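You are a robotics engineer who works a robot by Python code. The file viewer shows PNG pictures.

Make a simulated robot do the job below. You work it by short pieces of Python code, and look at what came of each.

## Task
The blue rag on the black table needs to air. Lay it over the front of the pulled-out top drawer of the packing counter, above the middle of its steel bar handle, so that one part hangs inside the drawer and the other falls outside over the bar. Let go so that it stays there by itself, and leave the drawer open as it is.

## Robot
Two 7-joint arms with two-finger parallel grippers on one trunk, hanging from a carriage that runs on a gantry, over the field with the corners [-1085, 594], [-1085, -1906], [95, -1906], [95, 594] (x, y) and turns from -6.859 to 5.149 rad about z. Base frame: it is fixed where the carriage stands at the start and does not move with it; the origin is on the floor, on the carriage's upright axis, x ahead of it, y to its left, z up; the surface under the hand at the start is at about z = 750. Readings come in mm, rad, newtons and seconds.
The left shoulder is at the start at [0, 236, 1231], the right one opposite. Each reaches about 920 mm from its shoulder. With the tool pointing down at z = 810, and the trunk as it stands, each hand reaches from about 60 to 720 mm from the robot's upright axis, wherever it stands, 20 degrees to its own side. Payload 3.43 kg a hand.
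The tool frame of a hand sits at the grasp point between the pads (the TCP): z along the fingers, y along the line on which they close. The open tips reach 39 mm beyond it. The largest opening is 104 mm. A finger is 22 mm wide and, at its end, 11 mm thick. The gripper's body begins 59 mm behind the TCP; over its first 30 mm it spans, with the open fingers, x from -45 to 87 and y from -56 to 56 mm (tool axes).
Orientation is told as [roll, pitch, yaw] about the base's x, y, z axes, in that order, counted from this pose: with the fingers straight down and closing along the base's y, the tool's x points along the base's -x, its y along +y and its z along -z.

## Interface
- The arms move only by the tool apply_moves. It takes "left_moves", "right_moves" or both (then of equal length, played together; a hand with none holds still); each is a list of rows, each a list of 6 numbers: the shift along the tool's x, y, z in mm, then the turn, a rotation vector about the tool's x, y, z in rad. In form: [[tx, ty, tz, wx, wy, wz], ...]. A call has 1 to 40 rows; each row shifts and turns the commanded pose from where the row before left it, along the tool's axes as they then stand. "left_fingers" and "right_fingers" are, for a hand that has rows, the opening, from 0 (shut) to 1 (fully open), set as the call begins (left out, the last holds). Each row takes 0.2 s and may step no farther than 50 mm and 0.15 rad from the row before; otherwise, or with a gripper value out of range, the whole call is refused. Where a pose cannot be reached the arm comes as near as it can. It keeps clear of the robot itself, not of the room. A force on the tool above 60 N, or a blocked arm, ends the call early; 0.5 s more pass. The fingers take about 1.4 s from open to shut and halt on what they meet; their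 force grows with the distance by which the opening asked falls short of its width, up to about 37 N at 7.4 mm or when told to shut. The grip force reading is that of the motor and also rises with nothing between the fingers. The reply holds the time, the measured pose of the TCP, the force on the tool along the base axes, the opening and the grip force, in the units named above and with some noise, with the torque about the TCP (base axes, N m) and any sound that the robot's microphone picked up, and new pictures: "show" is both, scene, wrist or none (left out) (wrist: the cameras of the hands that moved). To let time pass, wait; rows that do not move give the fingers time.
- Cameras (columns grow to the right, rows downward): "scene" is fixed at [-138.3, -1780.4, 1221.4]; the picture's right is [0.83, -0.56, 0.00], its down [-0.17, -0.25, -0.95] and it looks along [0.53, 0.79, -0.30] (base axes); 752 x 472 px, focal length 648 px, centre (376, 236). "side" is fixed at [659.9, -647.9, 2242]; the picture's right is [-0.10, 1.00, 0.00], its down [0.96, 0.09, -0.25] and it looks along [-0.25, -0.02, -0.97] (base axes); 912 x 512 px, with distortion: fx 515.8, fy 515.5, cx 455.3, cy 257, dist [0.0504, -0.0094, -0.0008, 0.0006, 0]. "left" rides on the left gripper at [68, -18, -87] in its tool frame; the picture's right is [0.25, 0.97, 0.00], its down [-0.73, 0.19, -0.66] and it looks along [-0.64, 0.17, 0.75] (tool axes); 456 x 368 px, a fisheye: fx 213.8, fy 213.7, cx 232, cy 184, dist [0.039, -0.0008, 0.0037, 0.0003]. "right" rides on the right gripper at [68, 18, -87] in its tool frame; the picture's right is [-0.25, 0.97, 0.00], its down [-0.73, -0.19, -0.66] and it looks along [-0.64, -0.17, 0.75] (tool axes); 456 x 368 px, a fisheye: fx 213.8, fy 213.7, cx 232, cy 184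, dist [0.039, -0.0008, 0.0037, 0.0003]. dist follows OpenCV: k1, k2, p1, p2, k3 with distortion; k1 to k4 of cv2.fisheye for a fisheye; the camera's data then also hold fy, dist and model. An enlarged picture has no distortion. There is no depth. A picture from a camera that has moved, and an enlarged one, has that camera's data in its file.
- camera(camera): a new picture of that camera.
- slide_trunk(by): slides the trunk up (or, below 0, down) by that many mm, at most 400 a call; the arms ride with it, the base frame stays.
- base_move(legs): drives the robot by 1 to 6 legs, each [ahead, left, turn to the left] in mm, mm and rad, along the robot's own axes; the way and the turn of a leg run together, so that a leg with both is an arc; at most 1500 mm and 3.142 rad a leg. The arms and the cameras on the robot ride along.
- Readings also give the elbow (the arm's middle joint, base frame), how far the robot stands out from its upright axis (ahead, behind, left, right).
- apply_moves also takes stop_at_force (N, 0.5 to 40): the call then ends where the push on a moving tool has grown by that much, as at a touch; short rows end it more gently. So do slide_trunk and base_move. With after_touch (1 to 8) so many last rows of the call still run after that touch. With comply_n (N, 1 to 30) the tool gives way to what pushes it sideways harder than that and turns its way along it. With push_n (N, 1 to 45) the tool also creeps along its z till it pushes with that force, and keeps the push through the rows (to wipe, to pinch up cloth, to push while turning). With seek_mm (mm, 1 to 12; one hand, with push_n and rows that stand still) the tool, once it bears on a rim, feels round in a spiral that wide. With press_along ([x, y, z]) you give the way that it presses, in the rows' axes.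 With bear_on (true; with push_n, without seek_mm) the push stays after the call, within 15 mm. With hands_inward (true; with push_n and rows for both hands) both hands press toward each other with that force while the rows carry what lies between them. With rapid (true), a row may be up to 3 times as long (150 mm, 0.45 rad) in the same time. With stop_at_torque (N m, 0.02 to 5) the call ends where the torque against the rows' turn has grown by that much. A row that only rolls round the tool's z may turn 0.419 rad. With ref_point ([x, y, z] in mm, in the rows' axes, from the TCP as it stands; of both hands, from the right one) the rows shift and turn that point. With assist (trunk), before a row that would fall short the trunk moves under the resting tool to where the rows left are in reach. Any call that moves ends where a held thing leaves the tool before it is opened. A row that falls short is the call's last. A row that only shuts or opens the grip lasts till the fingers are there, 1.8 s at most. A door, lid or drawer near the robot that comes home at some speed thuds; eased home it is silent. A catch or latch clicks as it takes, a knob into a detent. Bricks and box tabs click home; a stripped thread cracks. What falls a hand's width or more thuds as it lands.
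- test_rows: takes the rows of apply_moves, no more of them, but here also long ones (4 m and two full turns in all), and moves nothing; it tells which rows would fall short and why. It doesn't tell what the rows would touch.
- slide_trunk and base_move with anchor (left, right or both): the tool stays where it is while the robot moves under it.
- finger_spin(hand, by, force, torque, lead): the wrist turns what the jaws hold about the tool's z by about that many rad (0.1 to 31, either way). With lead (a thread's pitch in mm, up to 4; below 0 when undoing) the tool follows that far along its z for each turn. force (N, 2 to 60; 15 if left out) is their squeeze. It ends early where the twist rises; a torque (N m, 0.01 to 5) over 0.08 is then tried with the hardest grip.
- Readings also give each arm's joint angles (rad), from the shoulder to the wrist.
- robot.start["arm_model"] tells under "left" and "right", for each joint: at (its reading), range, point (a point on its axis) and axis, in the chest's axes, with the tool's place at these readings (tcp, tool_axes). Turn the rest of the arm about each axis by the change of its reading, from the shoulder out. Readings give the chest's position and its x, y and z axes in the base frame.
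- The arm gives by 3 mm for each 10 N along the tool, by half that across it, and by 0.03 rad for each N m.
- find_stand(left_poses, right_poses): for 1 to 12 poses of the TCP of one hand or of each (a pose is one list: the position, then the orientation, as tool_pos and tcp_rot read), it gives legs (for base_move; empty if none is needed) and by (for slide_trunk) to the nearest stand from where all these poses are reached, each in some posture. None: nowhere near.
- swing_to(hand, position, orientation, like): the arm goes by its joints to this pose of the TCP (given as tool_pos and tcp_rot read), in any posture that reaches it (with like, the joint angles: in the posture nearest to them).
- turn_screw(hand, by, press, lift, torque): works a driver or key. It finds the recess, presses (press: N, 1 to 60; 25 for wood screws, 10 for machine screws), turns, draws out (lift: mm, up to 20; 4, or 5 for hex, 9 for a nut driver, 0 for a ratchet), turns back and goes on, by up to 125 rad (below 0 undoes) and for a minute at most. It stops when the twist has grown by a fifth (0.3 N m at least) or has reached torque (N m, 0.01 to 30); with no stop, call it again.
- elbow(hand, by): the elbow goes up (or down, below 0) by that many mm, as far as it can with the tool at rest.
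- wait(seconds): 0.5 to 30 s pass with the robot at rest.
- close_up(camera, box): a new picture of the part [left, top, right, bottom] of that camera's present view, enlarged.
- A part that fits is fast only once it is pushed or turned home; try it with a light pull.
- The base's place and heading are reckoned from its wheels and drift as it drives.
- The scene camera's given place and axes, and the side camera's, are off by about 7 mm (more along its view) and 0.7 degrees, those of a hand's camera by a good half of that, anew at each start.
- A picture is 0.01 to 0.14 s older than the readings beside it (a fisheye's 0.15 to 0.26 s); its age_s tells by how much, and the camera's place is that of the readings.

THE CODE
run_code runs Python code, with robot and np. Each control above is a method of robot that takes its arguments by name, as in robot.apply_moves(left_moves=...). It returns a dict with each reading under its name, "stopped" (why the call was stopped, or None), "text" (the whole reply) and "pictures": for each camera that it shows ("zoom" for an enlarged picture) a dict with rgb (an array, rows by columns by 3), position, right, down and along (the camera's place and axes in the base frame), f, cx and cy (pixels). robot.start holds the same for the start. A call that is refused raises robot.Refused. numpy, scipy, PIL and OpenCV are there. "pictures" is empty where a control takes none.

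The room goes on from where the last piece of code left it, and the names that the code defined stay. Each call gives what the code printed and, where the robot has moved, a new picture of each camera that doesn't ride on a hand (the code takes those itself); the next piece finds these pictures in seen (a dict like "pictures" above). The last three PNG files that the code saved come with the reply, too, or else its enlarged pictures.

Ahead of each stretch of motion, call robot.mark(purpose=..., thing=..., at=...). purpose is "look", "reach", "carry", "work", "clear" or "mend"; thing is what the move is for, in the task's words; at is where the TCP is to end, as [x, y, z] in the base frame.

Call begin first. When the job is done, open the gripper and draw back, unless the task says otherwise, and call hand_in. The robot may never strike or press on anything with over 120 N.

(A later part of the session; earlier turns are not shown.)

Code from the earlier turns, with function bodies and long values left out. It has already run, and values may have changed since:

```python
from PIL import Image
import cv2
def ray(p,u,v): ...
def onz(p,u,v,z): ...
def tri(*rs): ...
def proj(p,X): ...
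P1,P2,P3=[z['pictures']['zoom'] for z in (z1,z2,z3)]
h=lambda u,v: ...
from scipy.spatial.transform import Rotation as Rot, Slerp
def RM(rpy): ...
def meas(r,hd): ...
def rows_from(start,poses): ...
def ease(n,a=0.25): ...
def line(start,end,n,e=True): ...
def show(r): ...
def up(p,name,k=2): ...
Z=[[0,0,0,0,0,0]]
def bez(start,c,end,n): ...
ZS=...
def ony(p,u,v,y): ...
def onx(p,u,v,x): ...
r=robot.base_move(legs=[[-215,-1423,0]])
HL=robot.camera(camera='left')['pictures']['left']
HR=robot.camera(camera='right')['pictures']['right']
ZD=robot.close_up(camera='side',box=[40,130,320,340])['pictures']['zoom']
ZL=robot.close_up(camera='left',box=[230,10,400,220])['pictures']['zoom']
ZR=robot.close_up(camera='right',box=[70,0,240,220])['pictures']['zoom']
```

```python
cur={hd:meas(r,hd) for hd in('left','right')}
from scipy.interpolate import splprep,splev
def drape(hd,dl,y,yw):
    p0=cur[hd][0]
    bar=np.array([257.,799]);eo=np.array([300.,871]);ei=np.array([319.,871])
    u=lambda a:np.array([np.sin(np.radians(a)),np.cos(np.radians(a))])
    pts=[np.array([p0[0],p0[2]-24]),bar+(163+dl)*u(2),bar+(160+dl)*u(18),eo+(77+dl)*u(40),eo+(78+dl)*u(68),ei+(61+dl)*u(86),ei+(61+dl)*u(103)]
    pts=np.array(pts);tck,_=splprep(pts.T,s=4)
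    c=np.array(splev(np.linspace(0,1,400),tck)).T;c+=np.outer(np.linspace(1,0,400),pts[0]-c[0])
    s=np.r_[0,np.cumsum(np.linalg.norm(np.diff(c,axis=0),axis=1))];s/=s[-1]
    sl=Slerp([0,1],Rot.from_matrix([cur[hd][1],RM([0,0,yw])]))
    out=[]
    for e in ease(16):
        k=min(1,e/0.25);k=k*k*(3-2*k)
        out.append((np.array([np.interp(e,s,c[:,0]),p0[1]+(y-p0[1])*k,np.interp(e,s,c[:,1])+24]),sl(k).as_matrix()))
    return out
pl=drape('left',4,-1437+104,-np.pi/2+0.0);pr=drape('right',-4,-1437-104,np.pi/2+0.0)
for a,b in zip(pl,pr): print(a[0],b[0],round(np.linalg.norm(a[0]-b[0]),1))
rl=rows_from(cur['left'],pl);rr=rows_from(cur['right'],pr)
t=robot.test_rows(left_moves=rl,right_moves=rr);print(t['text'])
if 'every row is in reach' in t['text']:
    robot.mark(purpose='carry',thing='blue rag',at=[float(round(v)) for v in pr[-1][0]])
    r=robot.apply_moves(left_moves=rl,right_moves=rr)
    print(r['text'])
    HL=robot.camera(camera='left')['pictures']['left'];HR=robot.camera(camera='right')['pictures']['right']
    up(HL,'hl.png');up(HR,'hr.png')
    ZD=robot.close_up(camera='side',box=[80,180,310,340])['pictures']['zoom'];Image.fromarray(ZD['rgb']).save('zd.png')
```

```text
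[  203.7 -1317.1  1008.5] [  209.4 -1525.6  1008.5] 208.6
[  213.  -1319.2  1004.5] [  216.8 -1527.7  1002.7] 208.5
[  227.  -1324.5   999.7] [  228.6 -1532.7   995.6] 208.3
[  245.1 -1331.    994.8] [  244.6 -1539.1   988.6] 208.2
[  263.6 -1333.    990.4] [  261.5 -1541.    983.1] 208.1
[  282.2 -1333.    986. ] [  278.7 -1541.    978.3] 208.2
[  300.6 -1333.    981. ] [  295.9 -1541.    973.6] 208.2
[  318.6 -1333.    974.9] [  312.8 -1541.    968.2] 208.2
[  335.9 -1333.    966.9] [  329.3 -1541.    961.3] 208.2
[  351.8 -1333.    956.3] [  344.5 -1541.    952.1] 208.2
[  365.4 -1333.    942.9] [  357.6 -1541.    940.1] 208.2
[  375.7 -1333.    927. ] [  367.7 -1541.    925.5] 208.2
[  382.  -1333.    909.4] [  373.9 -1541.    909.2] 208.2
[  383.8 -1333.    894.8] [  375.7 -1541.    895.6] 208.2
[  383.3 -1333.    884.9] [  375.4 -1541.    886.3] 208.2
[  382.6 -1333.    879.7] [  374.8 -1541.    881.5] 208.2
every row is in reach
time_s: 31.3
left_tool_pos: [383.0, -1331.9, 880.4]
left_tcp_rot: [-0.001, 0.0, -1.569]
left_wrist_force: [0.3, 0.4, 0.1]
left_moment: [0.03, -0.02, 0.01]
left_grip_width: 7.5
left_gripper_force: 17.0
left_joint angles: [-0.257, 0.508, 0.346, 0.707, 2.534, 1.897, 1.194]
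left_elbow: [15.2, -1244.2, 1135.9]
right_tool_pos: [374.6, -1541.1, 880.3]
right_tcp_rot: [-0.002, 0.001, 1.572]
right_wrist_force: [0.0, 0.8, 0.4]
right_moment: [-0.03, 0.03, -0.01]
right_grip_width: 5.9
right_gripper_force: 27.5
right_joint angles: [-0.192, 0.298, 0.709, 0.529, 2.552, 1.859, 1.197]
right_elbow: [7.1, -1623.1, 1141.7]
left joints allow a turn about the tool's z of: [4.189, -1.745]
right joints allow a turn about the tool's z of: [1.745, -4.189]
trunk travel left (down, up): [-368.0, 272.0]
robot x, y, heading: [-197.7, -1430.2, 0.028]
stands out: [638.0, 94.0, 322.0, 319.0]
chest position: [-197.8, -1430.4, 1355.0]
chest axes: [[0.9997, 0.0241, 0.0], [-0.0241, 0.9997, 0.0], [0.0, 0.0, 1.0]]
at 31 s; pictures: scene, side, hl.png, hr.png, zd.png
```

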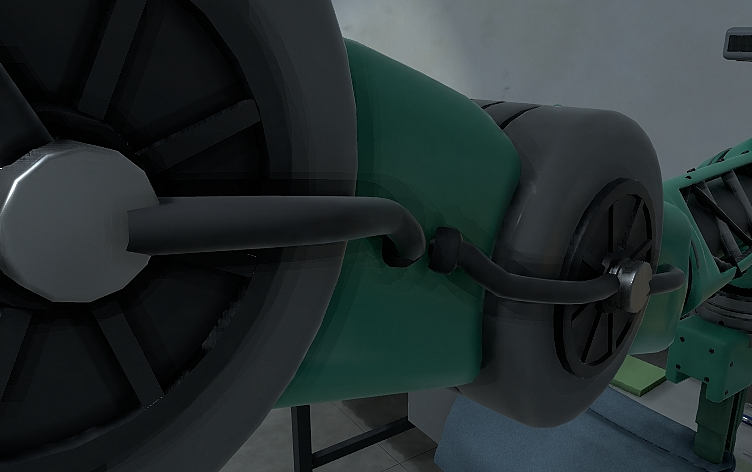

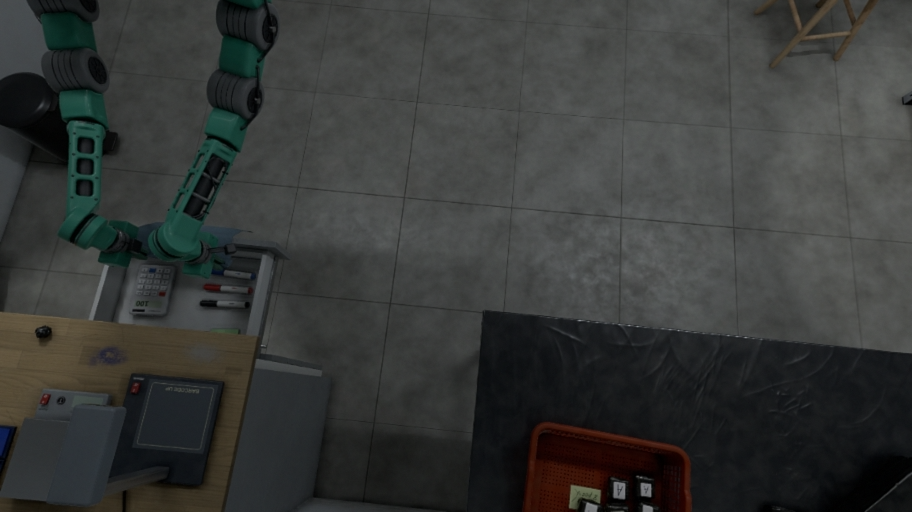

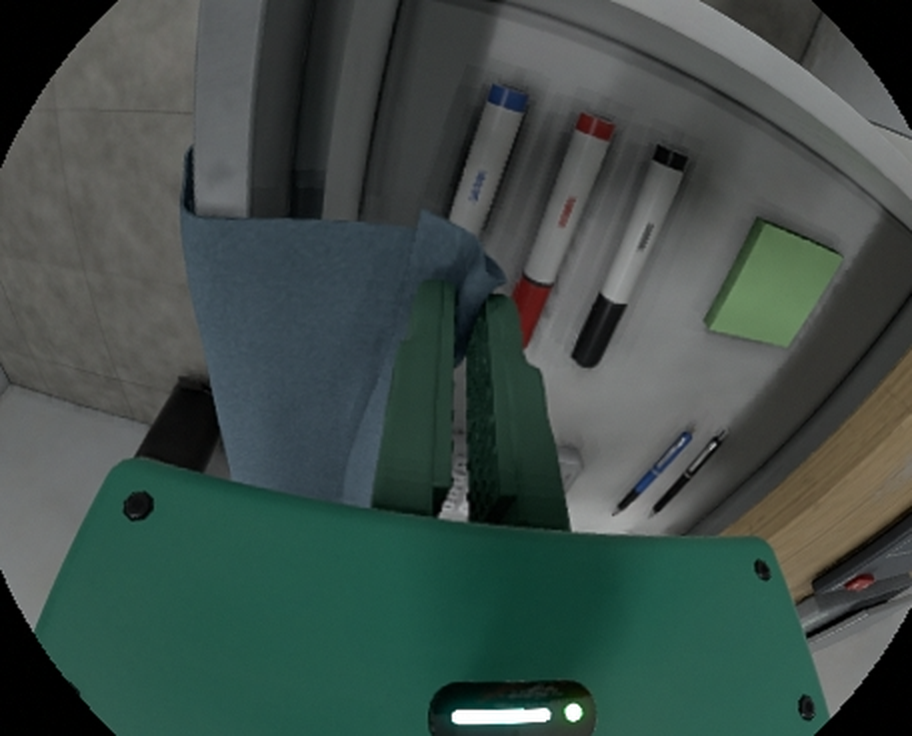

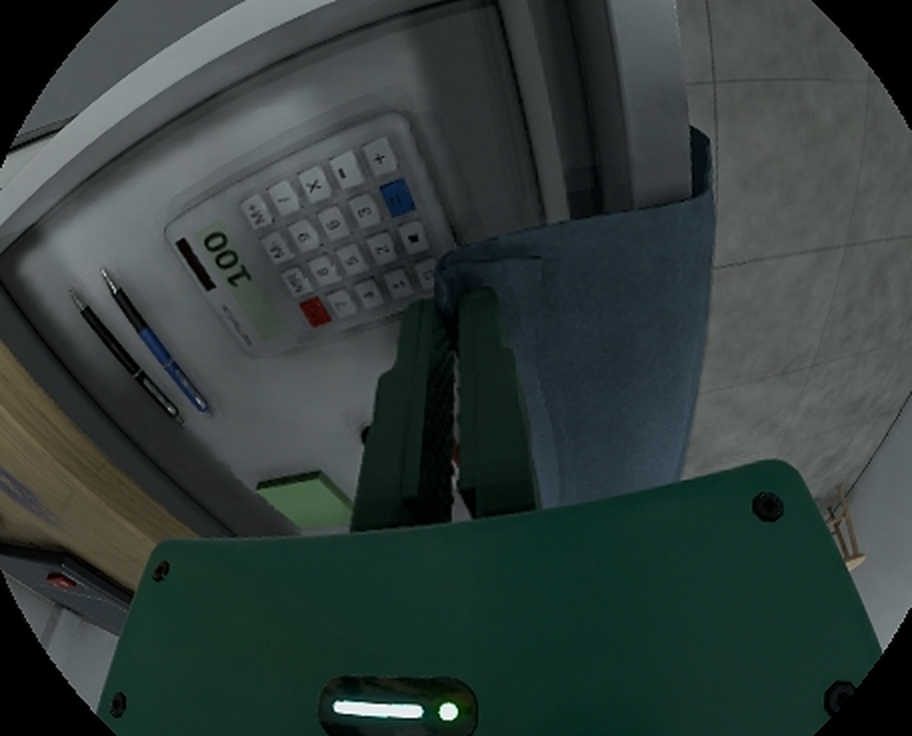

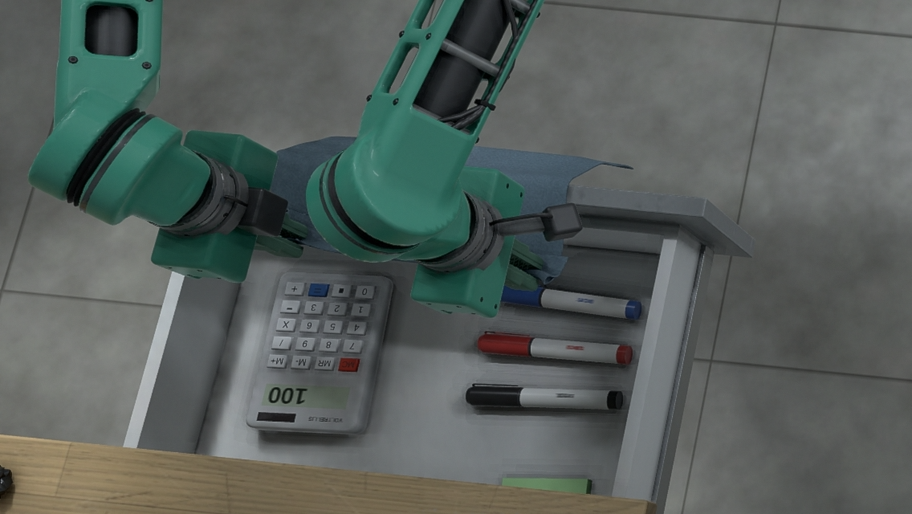

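```python
for n,p,uv in [('L outer',HL,(194,212)),('L inner',HL,(248,218)),('R outer',HR,(693,198)),('R inner',HR,(634,209)),('L outer2',HL,(200,10)),('R outer2',HR,(677,10))]:
    print(n,[onz(p,*h(*uv),zz) for zz in (860,868,876)])
print('side: top edge',onz(ZD,571,187,870),'bar level',onz(ZD,604,163,800),'hem',ony(ZD,632,168,onz(ZD,604,163,800)[1]), 'front corner',onz(ZD,706,199,868))
print(tri(ray(HL,*h(191,146)),ray(ZD,632,168)))
z=robot.close_up(camera='scene',box=[400,340,700,472])['pictures']['zoom'];Image.fromarray(z['rgb']).save('z.png')
```

```text
L outer [array([  298.4, -1316.4,   860. ]), array([  303.3, -1312.5,   868. ]), array([  308.3, -1308.6,   876. ])]
L inner [array([  315.9, -1315.9,   860. ]), array([  319.5, -1312. ,   868. ]), array([  323.1, -1308.1,   876. ])]
R outer [array([  305.1, -1562.4,   860. ]), array([  309. , -1565.9,   868. ]), array([  312.9, -1569.3,   876. ])]
R inner [array([  322.6, -1561.8,   860. ]), array([  325.2, -1565.3,   868. ]), array([  327.8, -1568.8,   876. ])]
L outer2 [array([  299.1, -1261.7,   860. ]), array([  304. , -1261.9,   868. ]), array([  308.9, -1262.1,   876. ])]
R outer2 [array([  306.1, -1611.6,   860. ]), array([  309.9, -1611.4,   868. ]), array([  313.7, -1611.1,   876. ])]
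side: top edge [  317.3 -1294.    870. ] bar level [  274.6 -1301.7   800. ] hem [  260.9 -1301.7   739.9] front corner [  316.2 -1177.3   868. ]
(array([  266.1, -1299.5,   790.4]), [19.2, 19.2])
at 31 s; pictures: z.png
```

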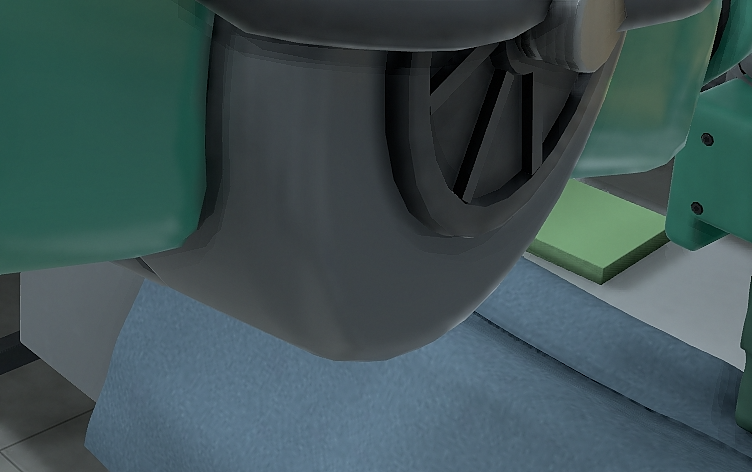

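```python
robot.mark(purpose='clear',thing='blue rag',at=[375,-1541,880])
r=robot.apply_moves(left_moves=Z*2,right_moves=Z*2,left_fingers=0.35,right_fingers=0.35)
print(r['text'])
HL=robot.camera(camera='left')['pictures']['left'];HR=robot.camera(camera='right')['pictures']['right']
up(HL,'hl.png');up(HR,'hr.png')
ZD=robot.close_up(camera='side',box=[80,180,310,340])['pictures']['zoom'];Image.fromarray(ZD['rgb']).save('zd.png')
```

```text
time_s: 32.7
left_tool_pos: [383.1, -1331.8, 880.5]
left_tcp_rot: [-0.001, 0.0, -1.569]
left_wrist_force: [0.3, -0.4, -0.7]
left_mean force: [0.18, -0.18, -0.04]
left_moment: [0.0, -0.01, 0.01]
left_grip_width: 36.5
left_gripper_force: 0.1
left_joint angles: [-0.257, 0.51, 0.346, 0.707, 2.534, 1.895, 1.194]
left_elbow: [15.2, -1244.2, 1135.9]
right_tool_pos: [374.8, -1541.1, 880.5]
right_tcp_rot: [-0.004, 0.001, 1.572]
right_wrist_force: [-0.2, -0.9, 0.1]
right_mean force: [-0.02, -0.03, -0.03]
right_moment: [-0.01, -0.01, -0.02]
right_grip_width: 36.0
right_gripper_force: 0.0
right_joint angles: [-0.192, 0.298, 0.709, 0.529, 2.552, 1.859, 1.197]
right_elbow: [7.1, -1623.1, 1141.7]
left joints allow a turn about the tool's z of: [4.189, -1.745]
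right joints allow a turn about the tool's z of: [1.745, -4.189]
trunk travel left (down, up): [-368.0, 272.0]
robot x, y, heading: [-197.7, -1430.2, 0.028]
stands out: [639.0, 94.0, 322.0, 319.0]
chest position: [-197.8, -1430.3, 1355.0]
chest axes: [[0.9997, 0.0241, 0.0], [-0.0241, 0.9997, 0.0], [0.0, 0.0, 1.0]]
at 33 s; pictures: scene, side, hl.png, hr.png, zd.png
```

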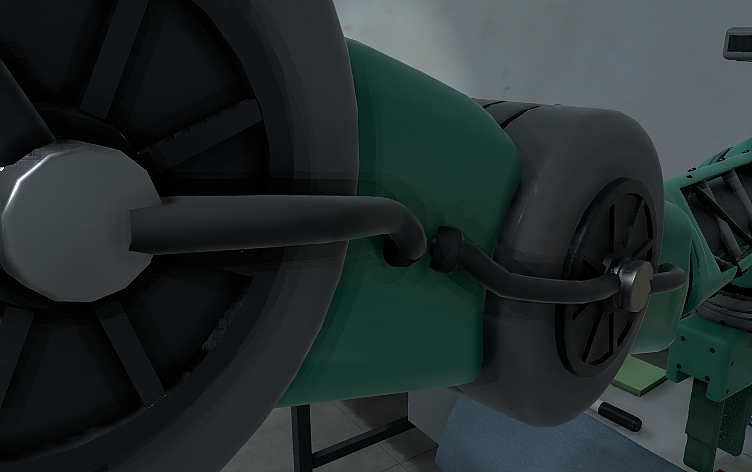

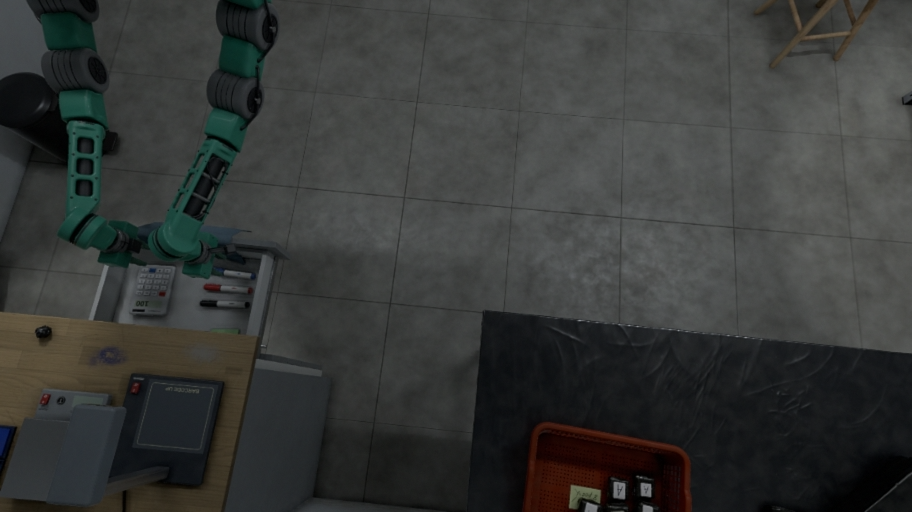

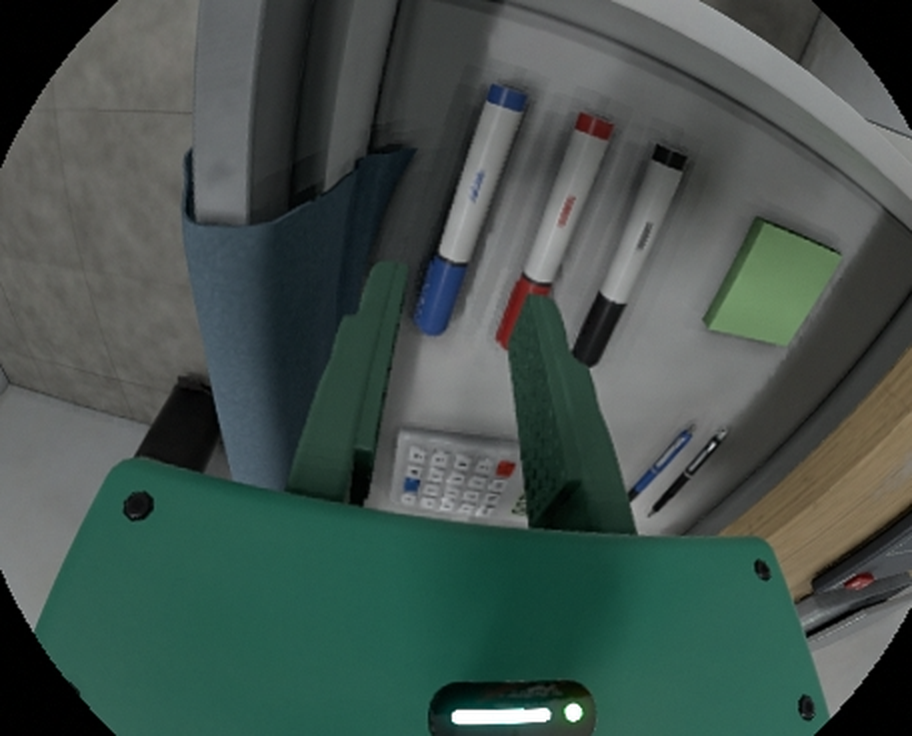

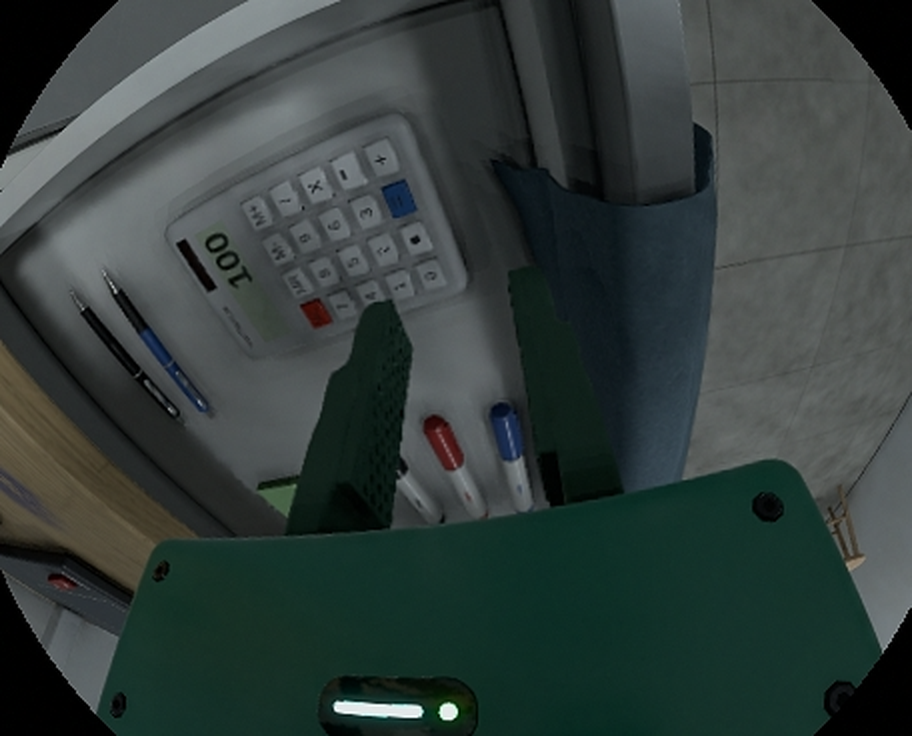

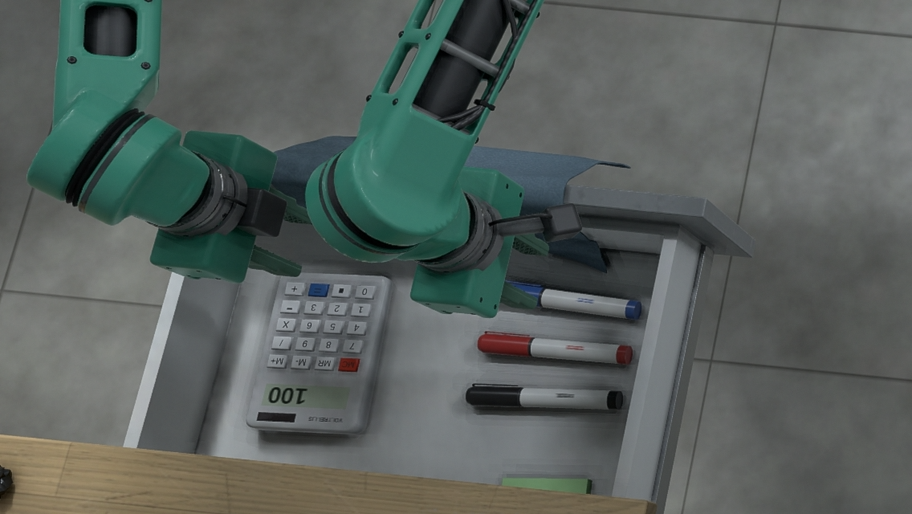

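```python
cur={hd:meas(r,hd) for hd in('left','right')}
mid={hd:(cur[hd][0]+[0,0,75],cur[hd][1]) for hd in cur}
end={'left':(np.array([170,-1300,1030.]),cur['left'][1]),'right':(np.array([170,-1560,1030.]),cur['right'][1])}
r1={hd:rows_from(cur[hd],line(cur[hd],mid[hd],4)) for hd in cur}
r2={hd:rows_from(mid[hd],bez(mid[hd],mid[hd][0]+[-30,0,60],end[hd],9)) for hd in cur}
t=robot.test_rows(left_moves=r1['left']+r2['left'],right_moves=r1['right']+r2['right']);print(t['text'])
if 'every row is in reach' in t['text']:
    robot.mark(purpose='clear',thing='blue rag',at=[170,-1560,1030])
    r=robot.apply_moves(left_moves=r1['left'],right_moves=r1['right'])
    print(r['stopped'],r['left_tool_pos'],r['right_tool_pos'])
    if not r['stopped']:
        r=robot.apply_moves(left_moves=r2['left'],right_moves=r2['right'],left_fingers=1,right_fingers=1)
    print(r['text'])
    HL=robot.camera(camera='left')['pictures']['left'];HR=robot.camera(camera='right')['pictures']['right']
    up(HL,'hl.png');up(HR,'hr.png')
    ZD=robot.close_up(camera='side',box=[80,190,310,370])['pictures']['zoom'];Image.fromarray(ZD['rgb']).save('zd.png')
```

```text
every row is in reach
None [382.8, -1334.7, 954.5] [375.8, -1540.3, 956.6]
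time_s: 36.3
left_tool_pos: [170.3, -1302.0, 1027.3]
left_tcp_rot: [0.0, 0.003, -1.568]
left_wrist_force: [-0.2, -0.6, -0.4]
left_moment: [0.0, 0.01, -0.01]
left_grip_width: 104.2
left_gripper_force: 0.1
left_joint angles: [-0.307, -0.555, 1.141, 1.459, 1.89, 2.81, 0.607]
left_elbow: [-168.0, -1205.1, 1102.3]
right_tool_pos: [172.1, -1561.1, 1031.6]
right_tcp_rot: [-0.002, -0.001, 1.572]
right_wrist_force: [0.5, 0.0, -0.6]
right_moment: [0.0, -0.02, 0.02]
right_grip_width: 104.0
right_gripper_force: 0.1
right_joint angles: [-0.257, -0.812, 1.504, 1.257, 2.129, 2.538, 0.84]
right_elbow: [-177.5, -1662.9, 1141.9]
left joints allow a turn about the tool's z of: [3.84, -2.443]
right joints allow a turn about the tool's z of: [2.443, -3.84]
trunk travel left (down, up): [-368.0, 272.0]
robot x, y, heading: [-197.7, -1430.2, 0.028]
stands out: [436.0, 198.0, 333.0, 335.0]
chest position: [-197.6, -1430.6, 1354.8]
chest axes: [[0.9997, 0.0241, 0.0002], [-0.0241, 0.9997, -0.0001], [-0.0002, 0.0, 1.0]]
at 36 s; pictures: scene, side, hl.png, hr.png, zd.png
```

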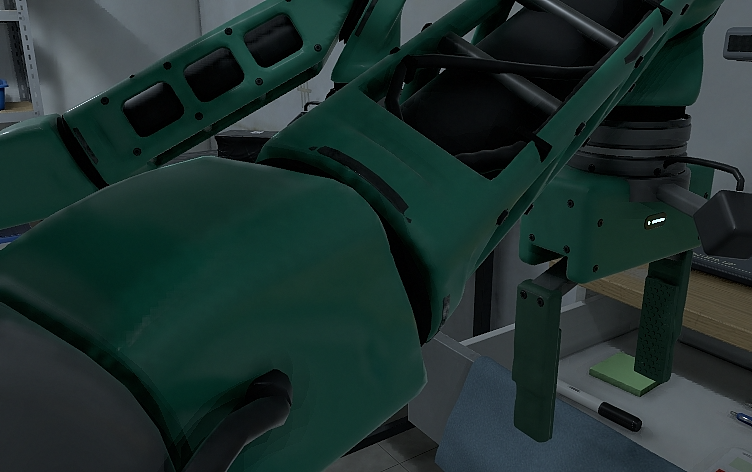

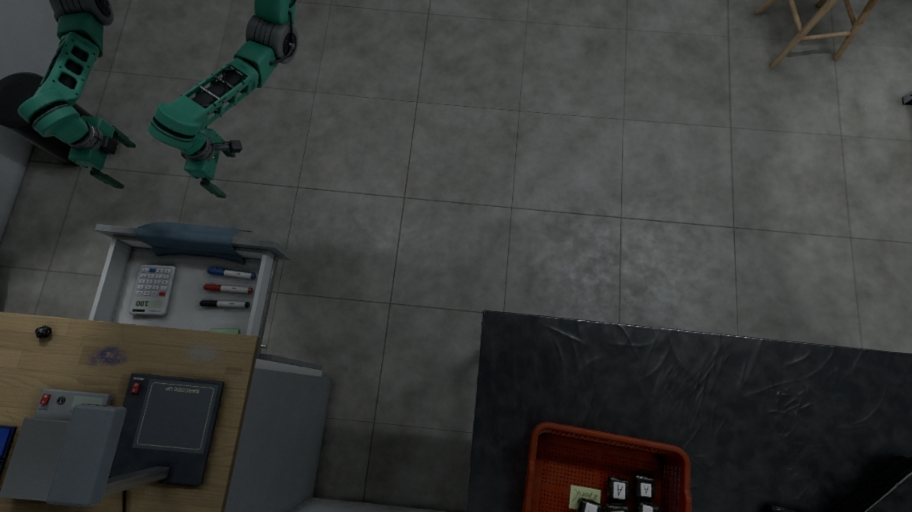

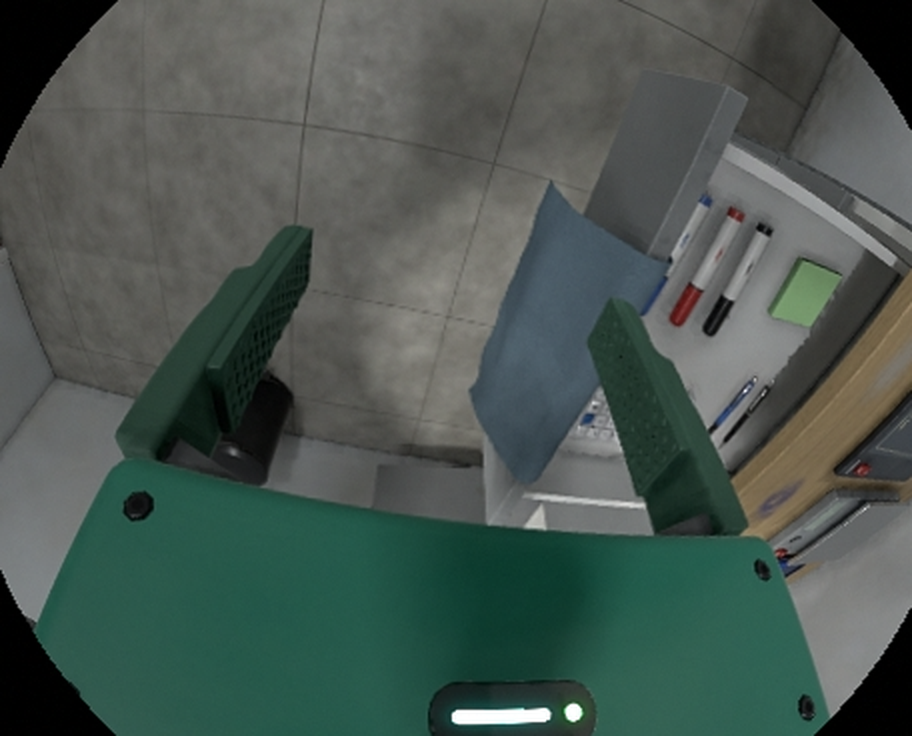

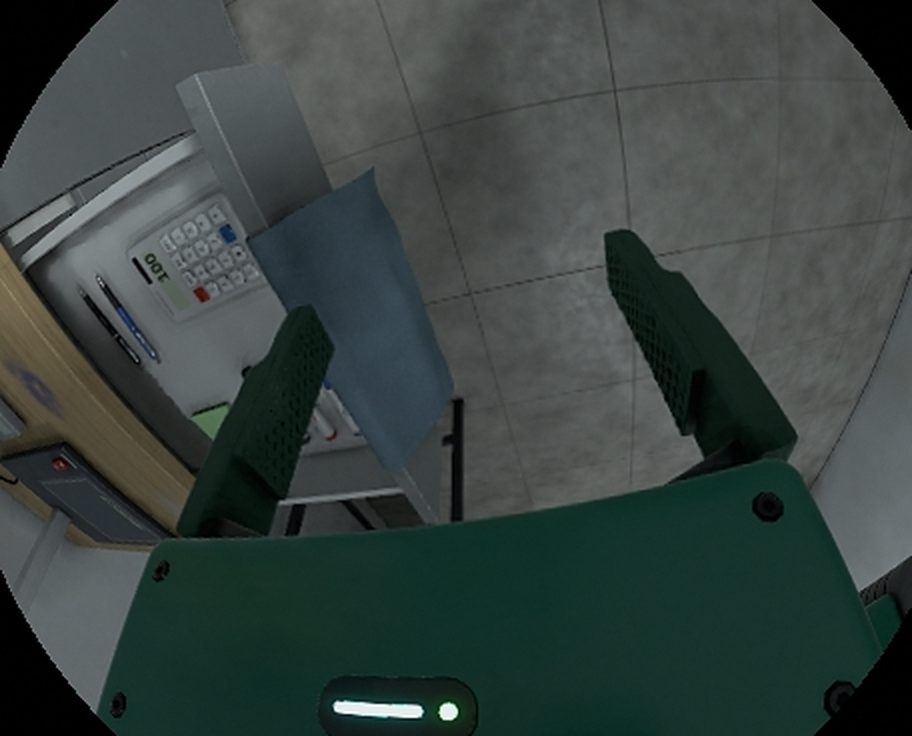

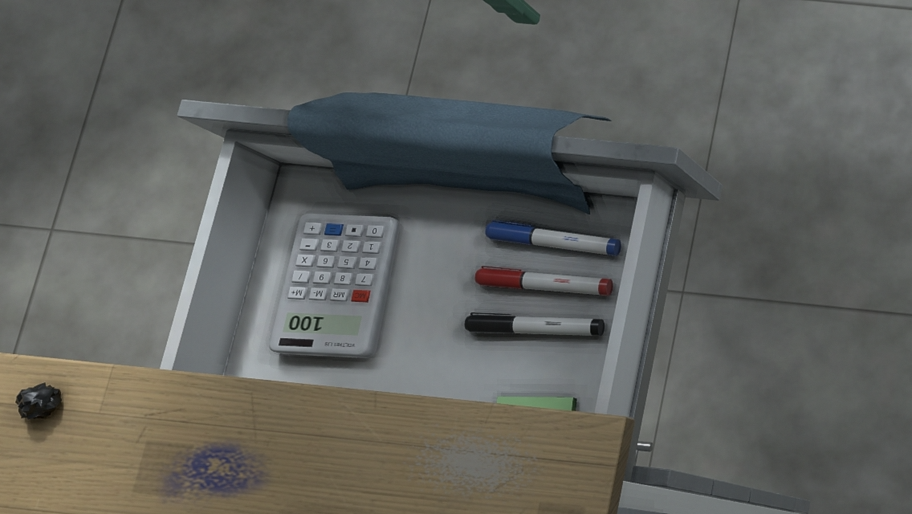

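```python
r=robot.wait(seconds=5)
ZE=robot.close_up(camera='side',box=[80,190,310,370])['pictures']['zoom'];Image.fromarray(ZE['rgb']).save('ze.png')
def mask(p):
    a=cv2.GaussianBlur(p['rgb'],(5,5),0).astype(int);m=((a[...,2]-a[...,0])>12)&(a[...,1]>a[...,0]+6);m[215:]=0;m[:60]=0
    n,l,st,c=cv2.connectedComponentsWithStats(m.astype(np.uint8));i=1+np.argmax(st[1:,4]);return st[i],c[i]
print(mask(ZD),mask(ZE))
a=onz(ZE,289,116,870);b=onz(ZE,552,145,870);print('rag edges on top',a,b,'mid',(a[1]+b[1])/2,'bar mid',-1424.7)
g=lambda p:cv2.cvtColor(p['rgb'],cv2.COLOR_RGB2GRAY).astype(np.float32)
for n,(x0,y0,x1,y1) in {'drawer R':(630,130,740,220),'drawer L':(165,85,270,170),'calc':(260,205,410,370),'markers':(455,218,630,345)}.items():
    print(n,cv2.phaseCorrelate(g(P2)[y0:y1,x0:x1],g(ZE)[y0:y1,x0:x1])[0])
```

```text
(array([  287,    92,   316,   120, 22642], dtype=int32), array([437. , 141.9])) (array([  287,    92,   316,   120, 22647], dtype=int32), array([437. , 141.9]))
rag edges on top [  320.6 -1558.3   870. ] [  325.  -1298.4   870. ] mid -1428.3383082145774 bar mid -1424.7
drawer R (-0.026963853979502517, 0.21054277169471192)
drawer L (-0.013279198082237542, -0.05176728846672063)
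calc (-0.005919426198275346, 0.055012391082826184)
markers (-0.042378672987524624, -0.04574143593353597)
at 41 s; pictures: scene, side, ze.png
```

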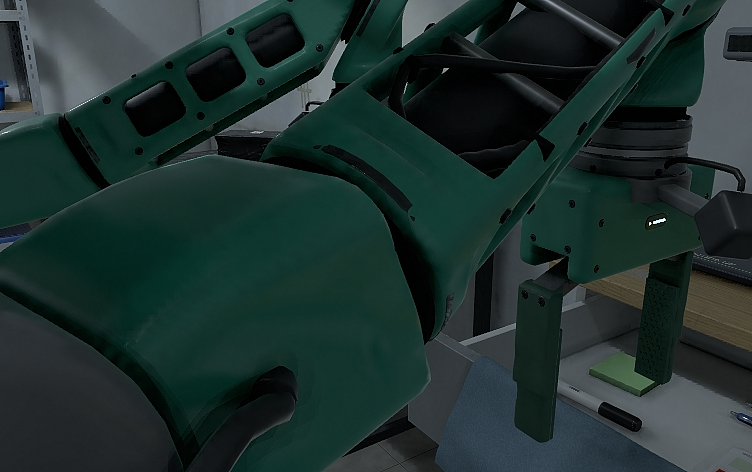

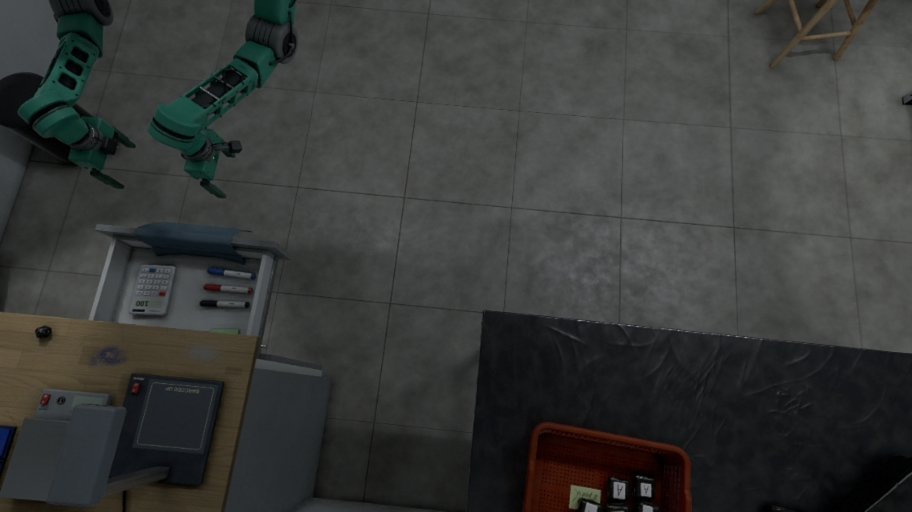

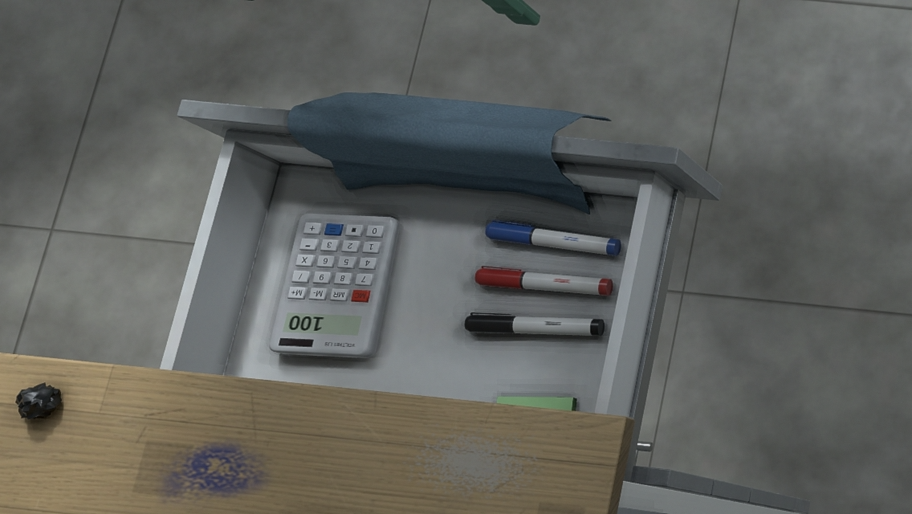

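Request:
hand_in()

```text
Handed in.
```

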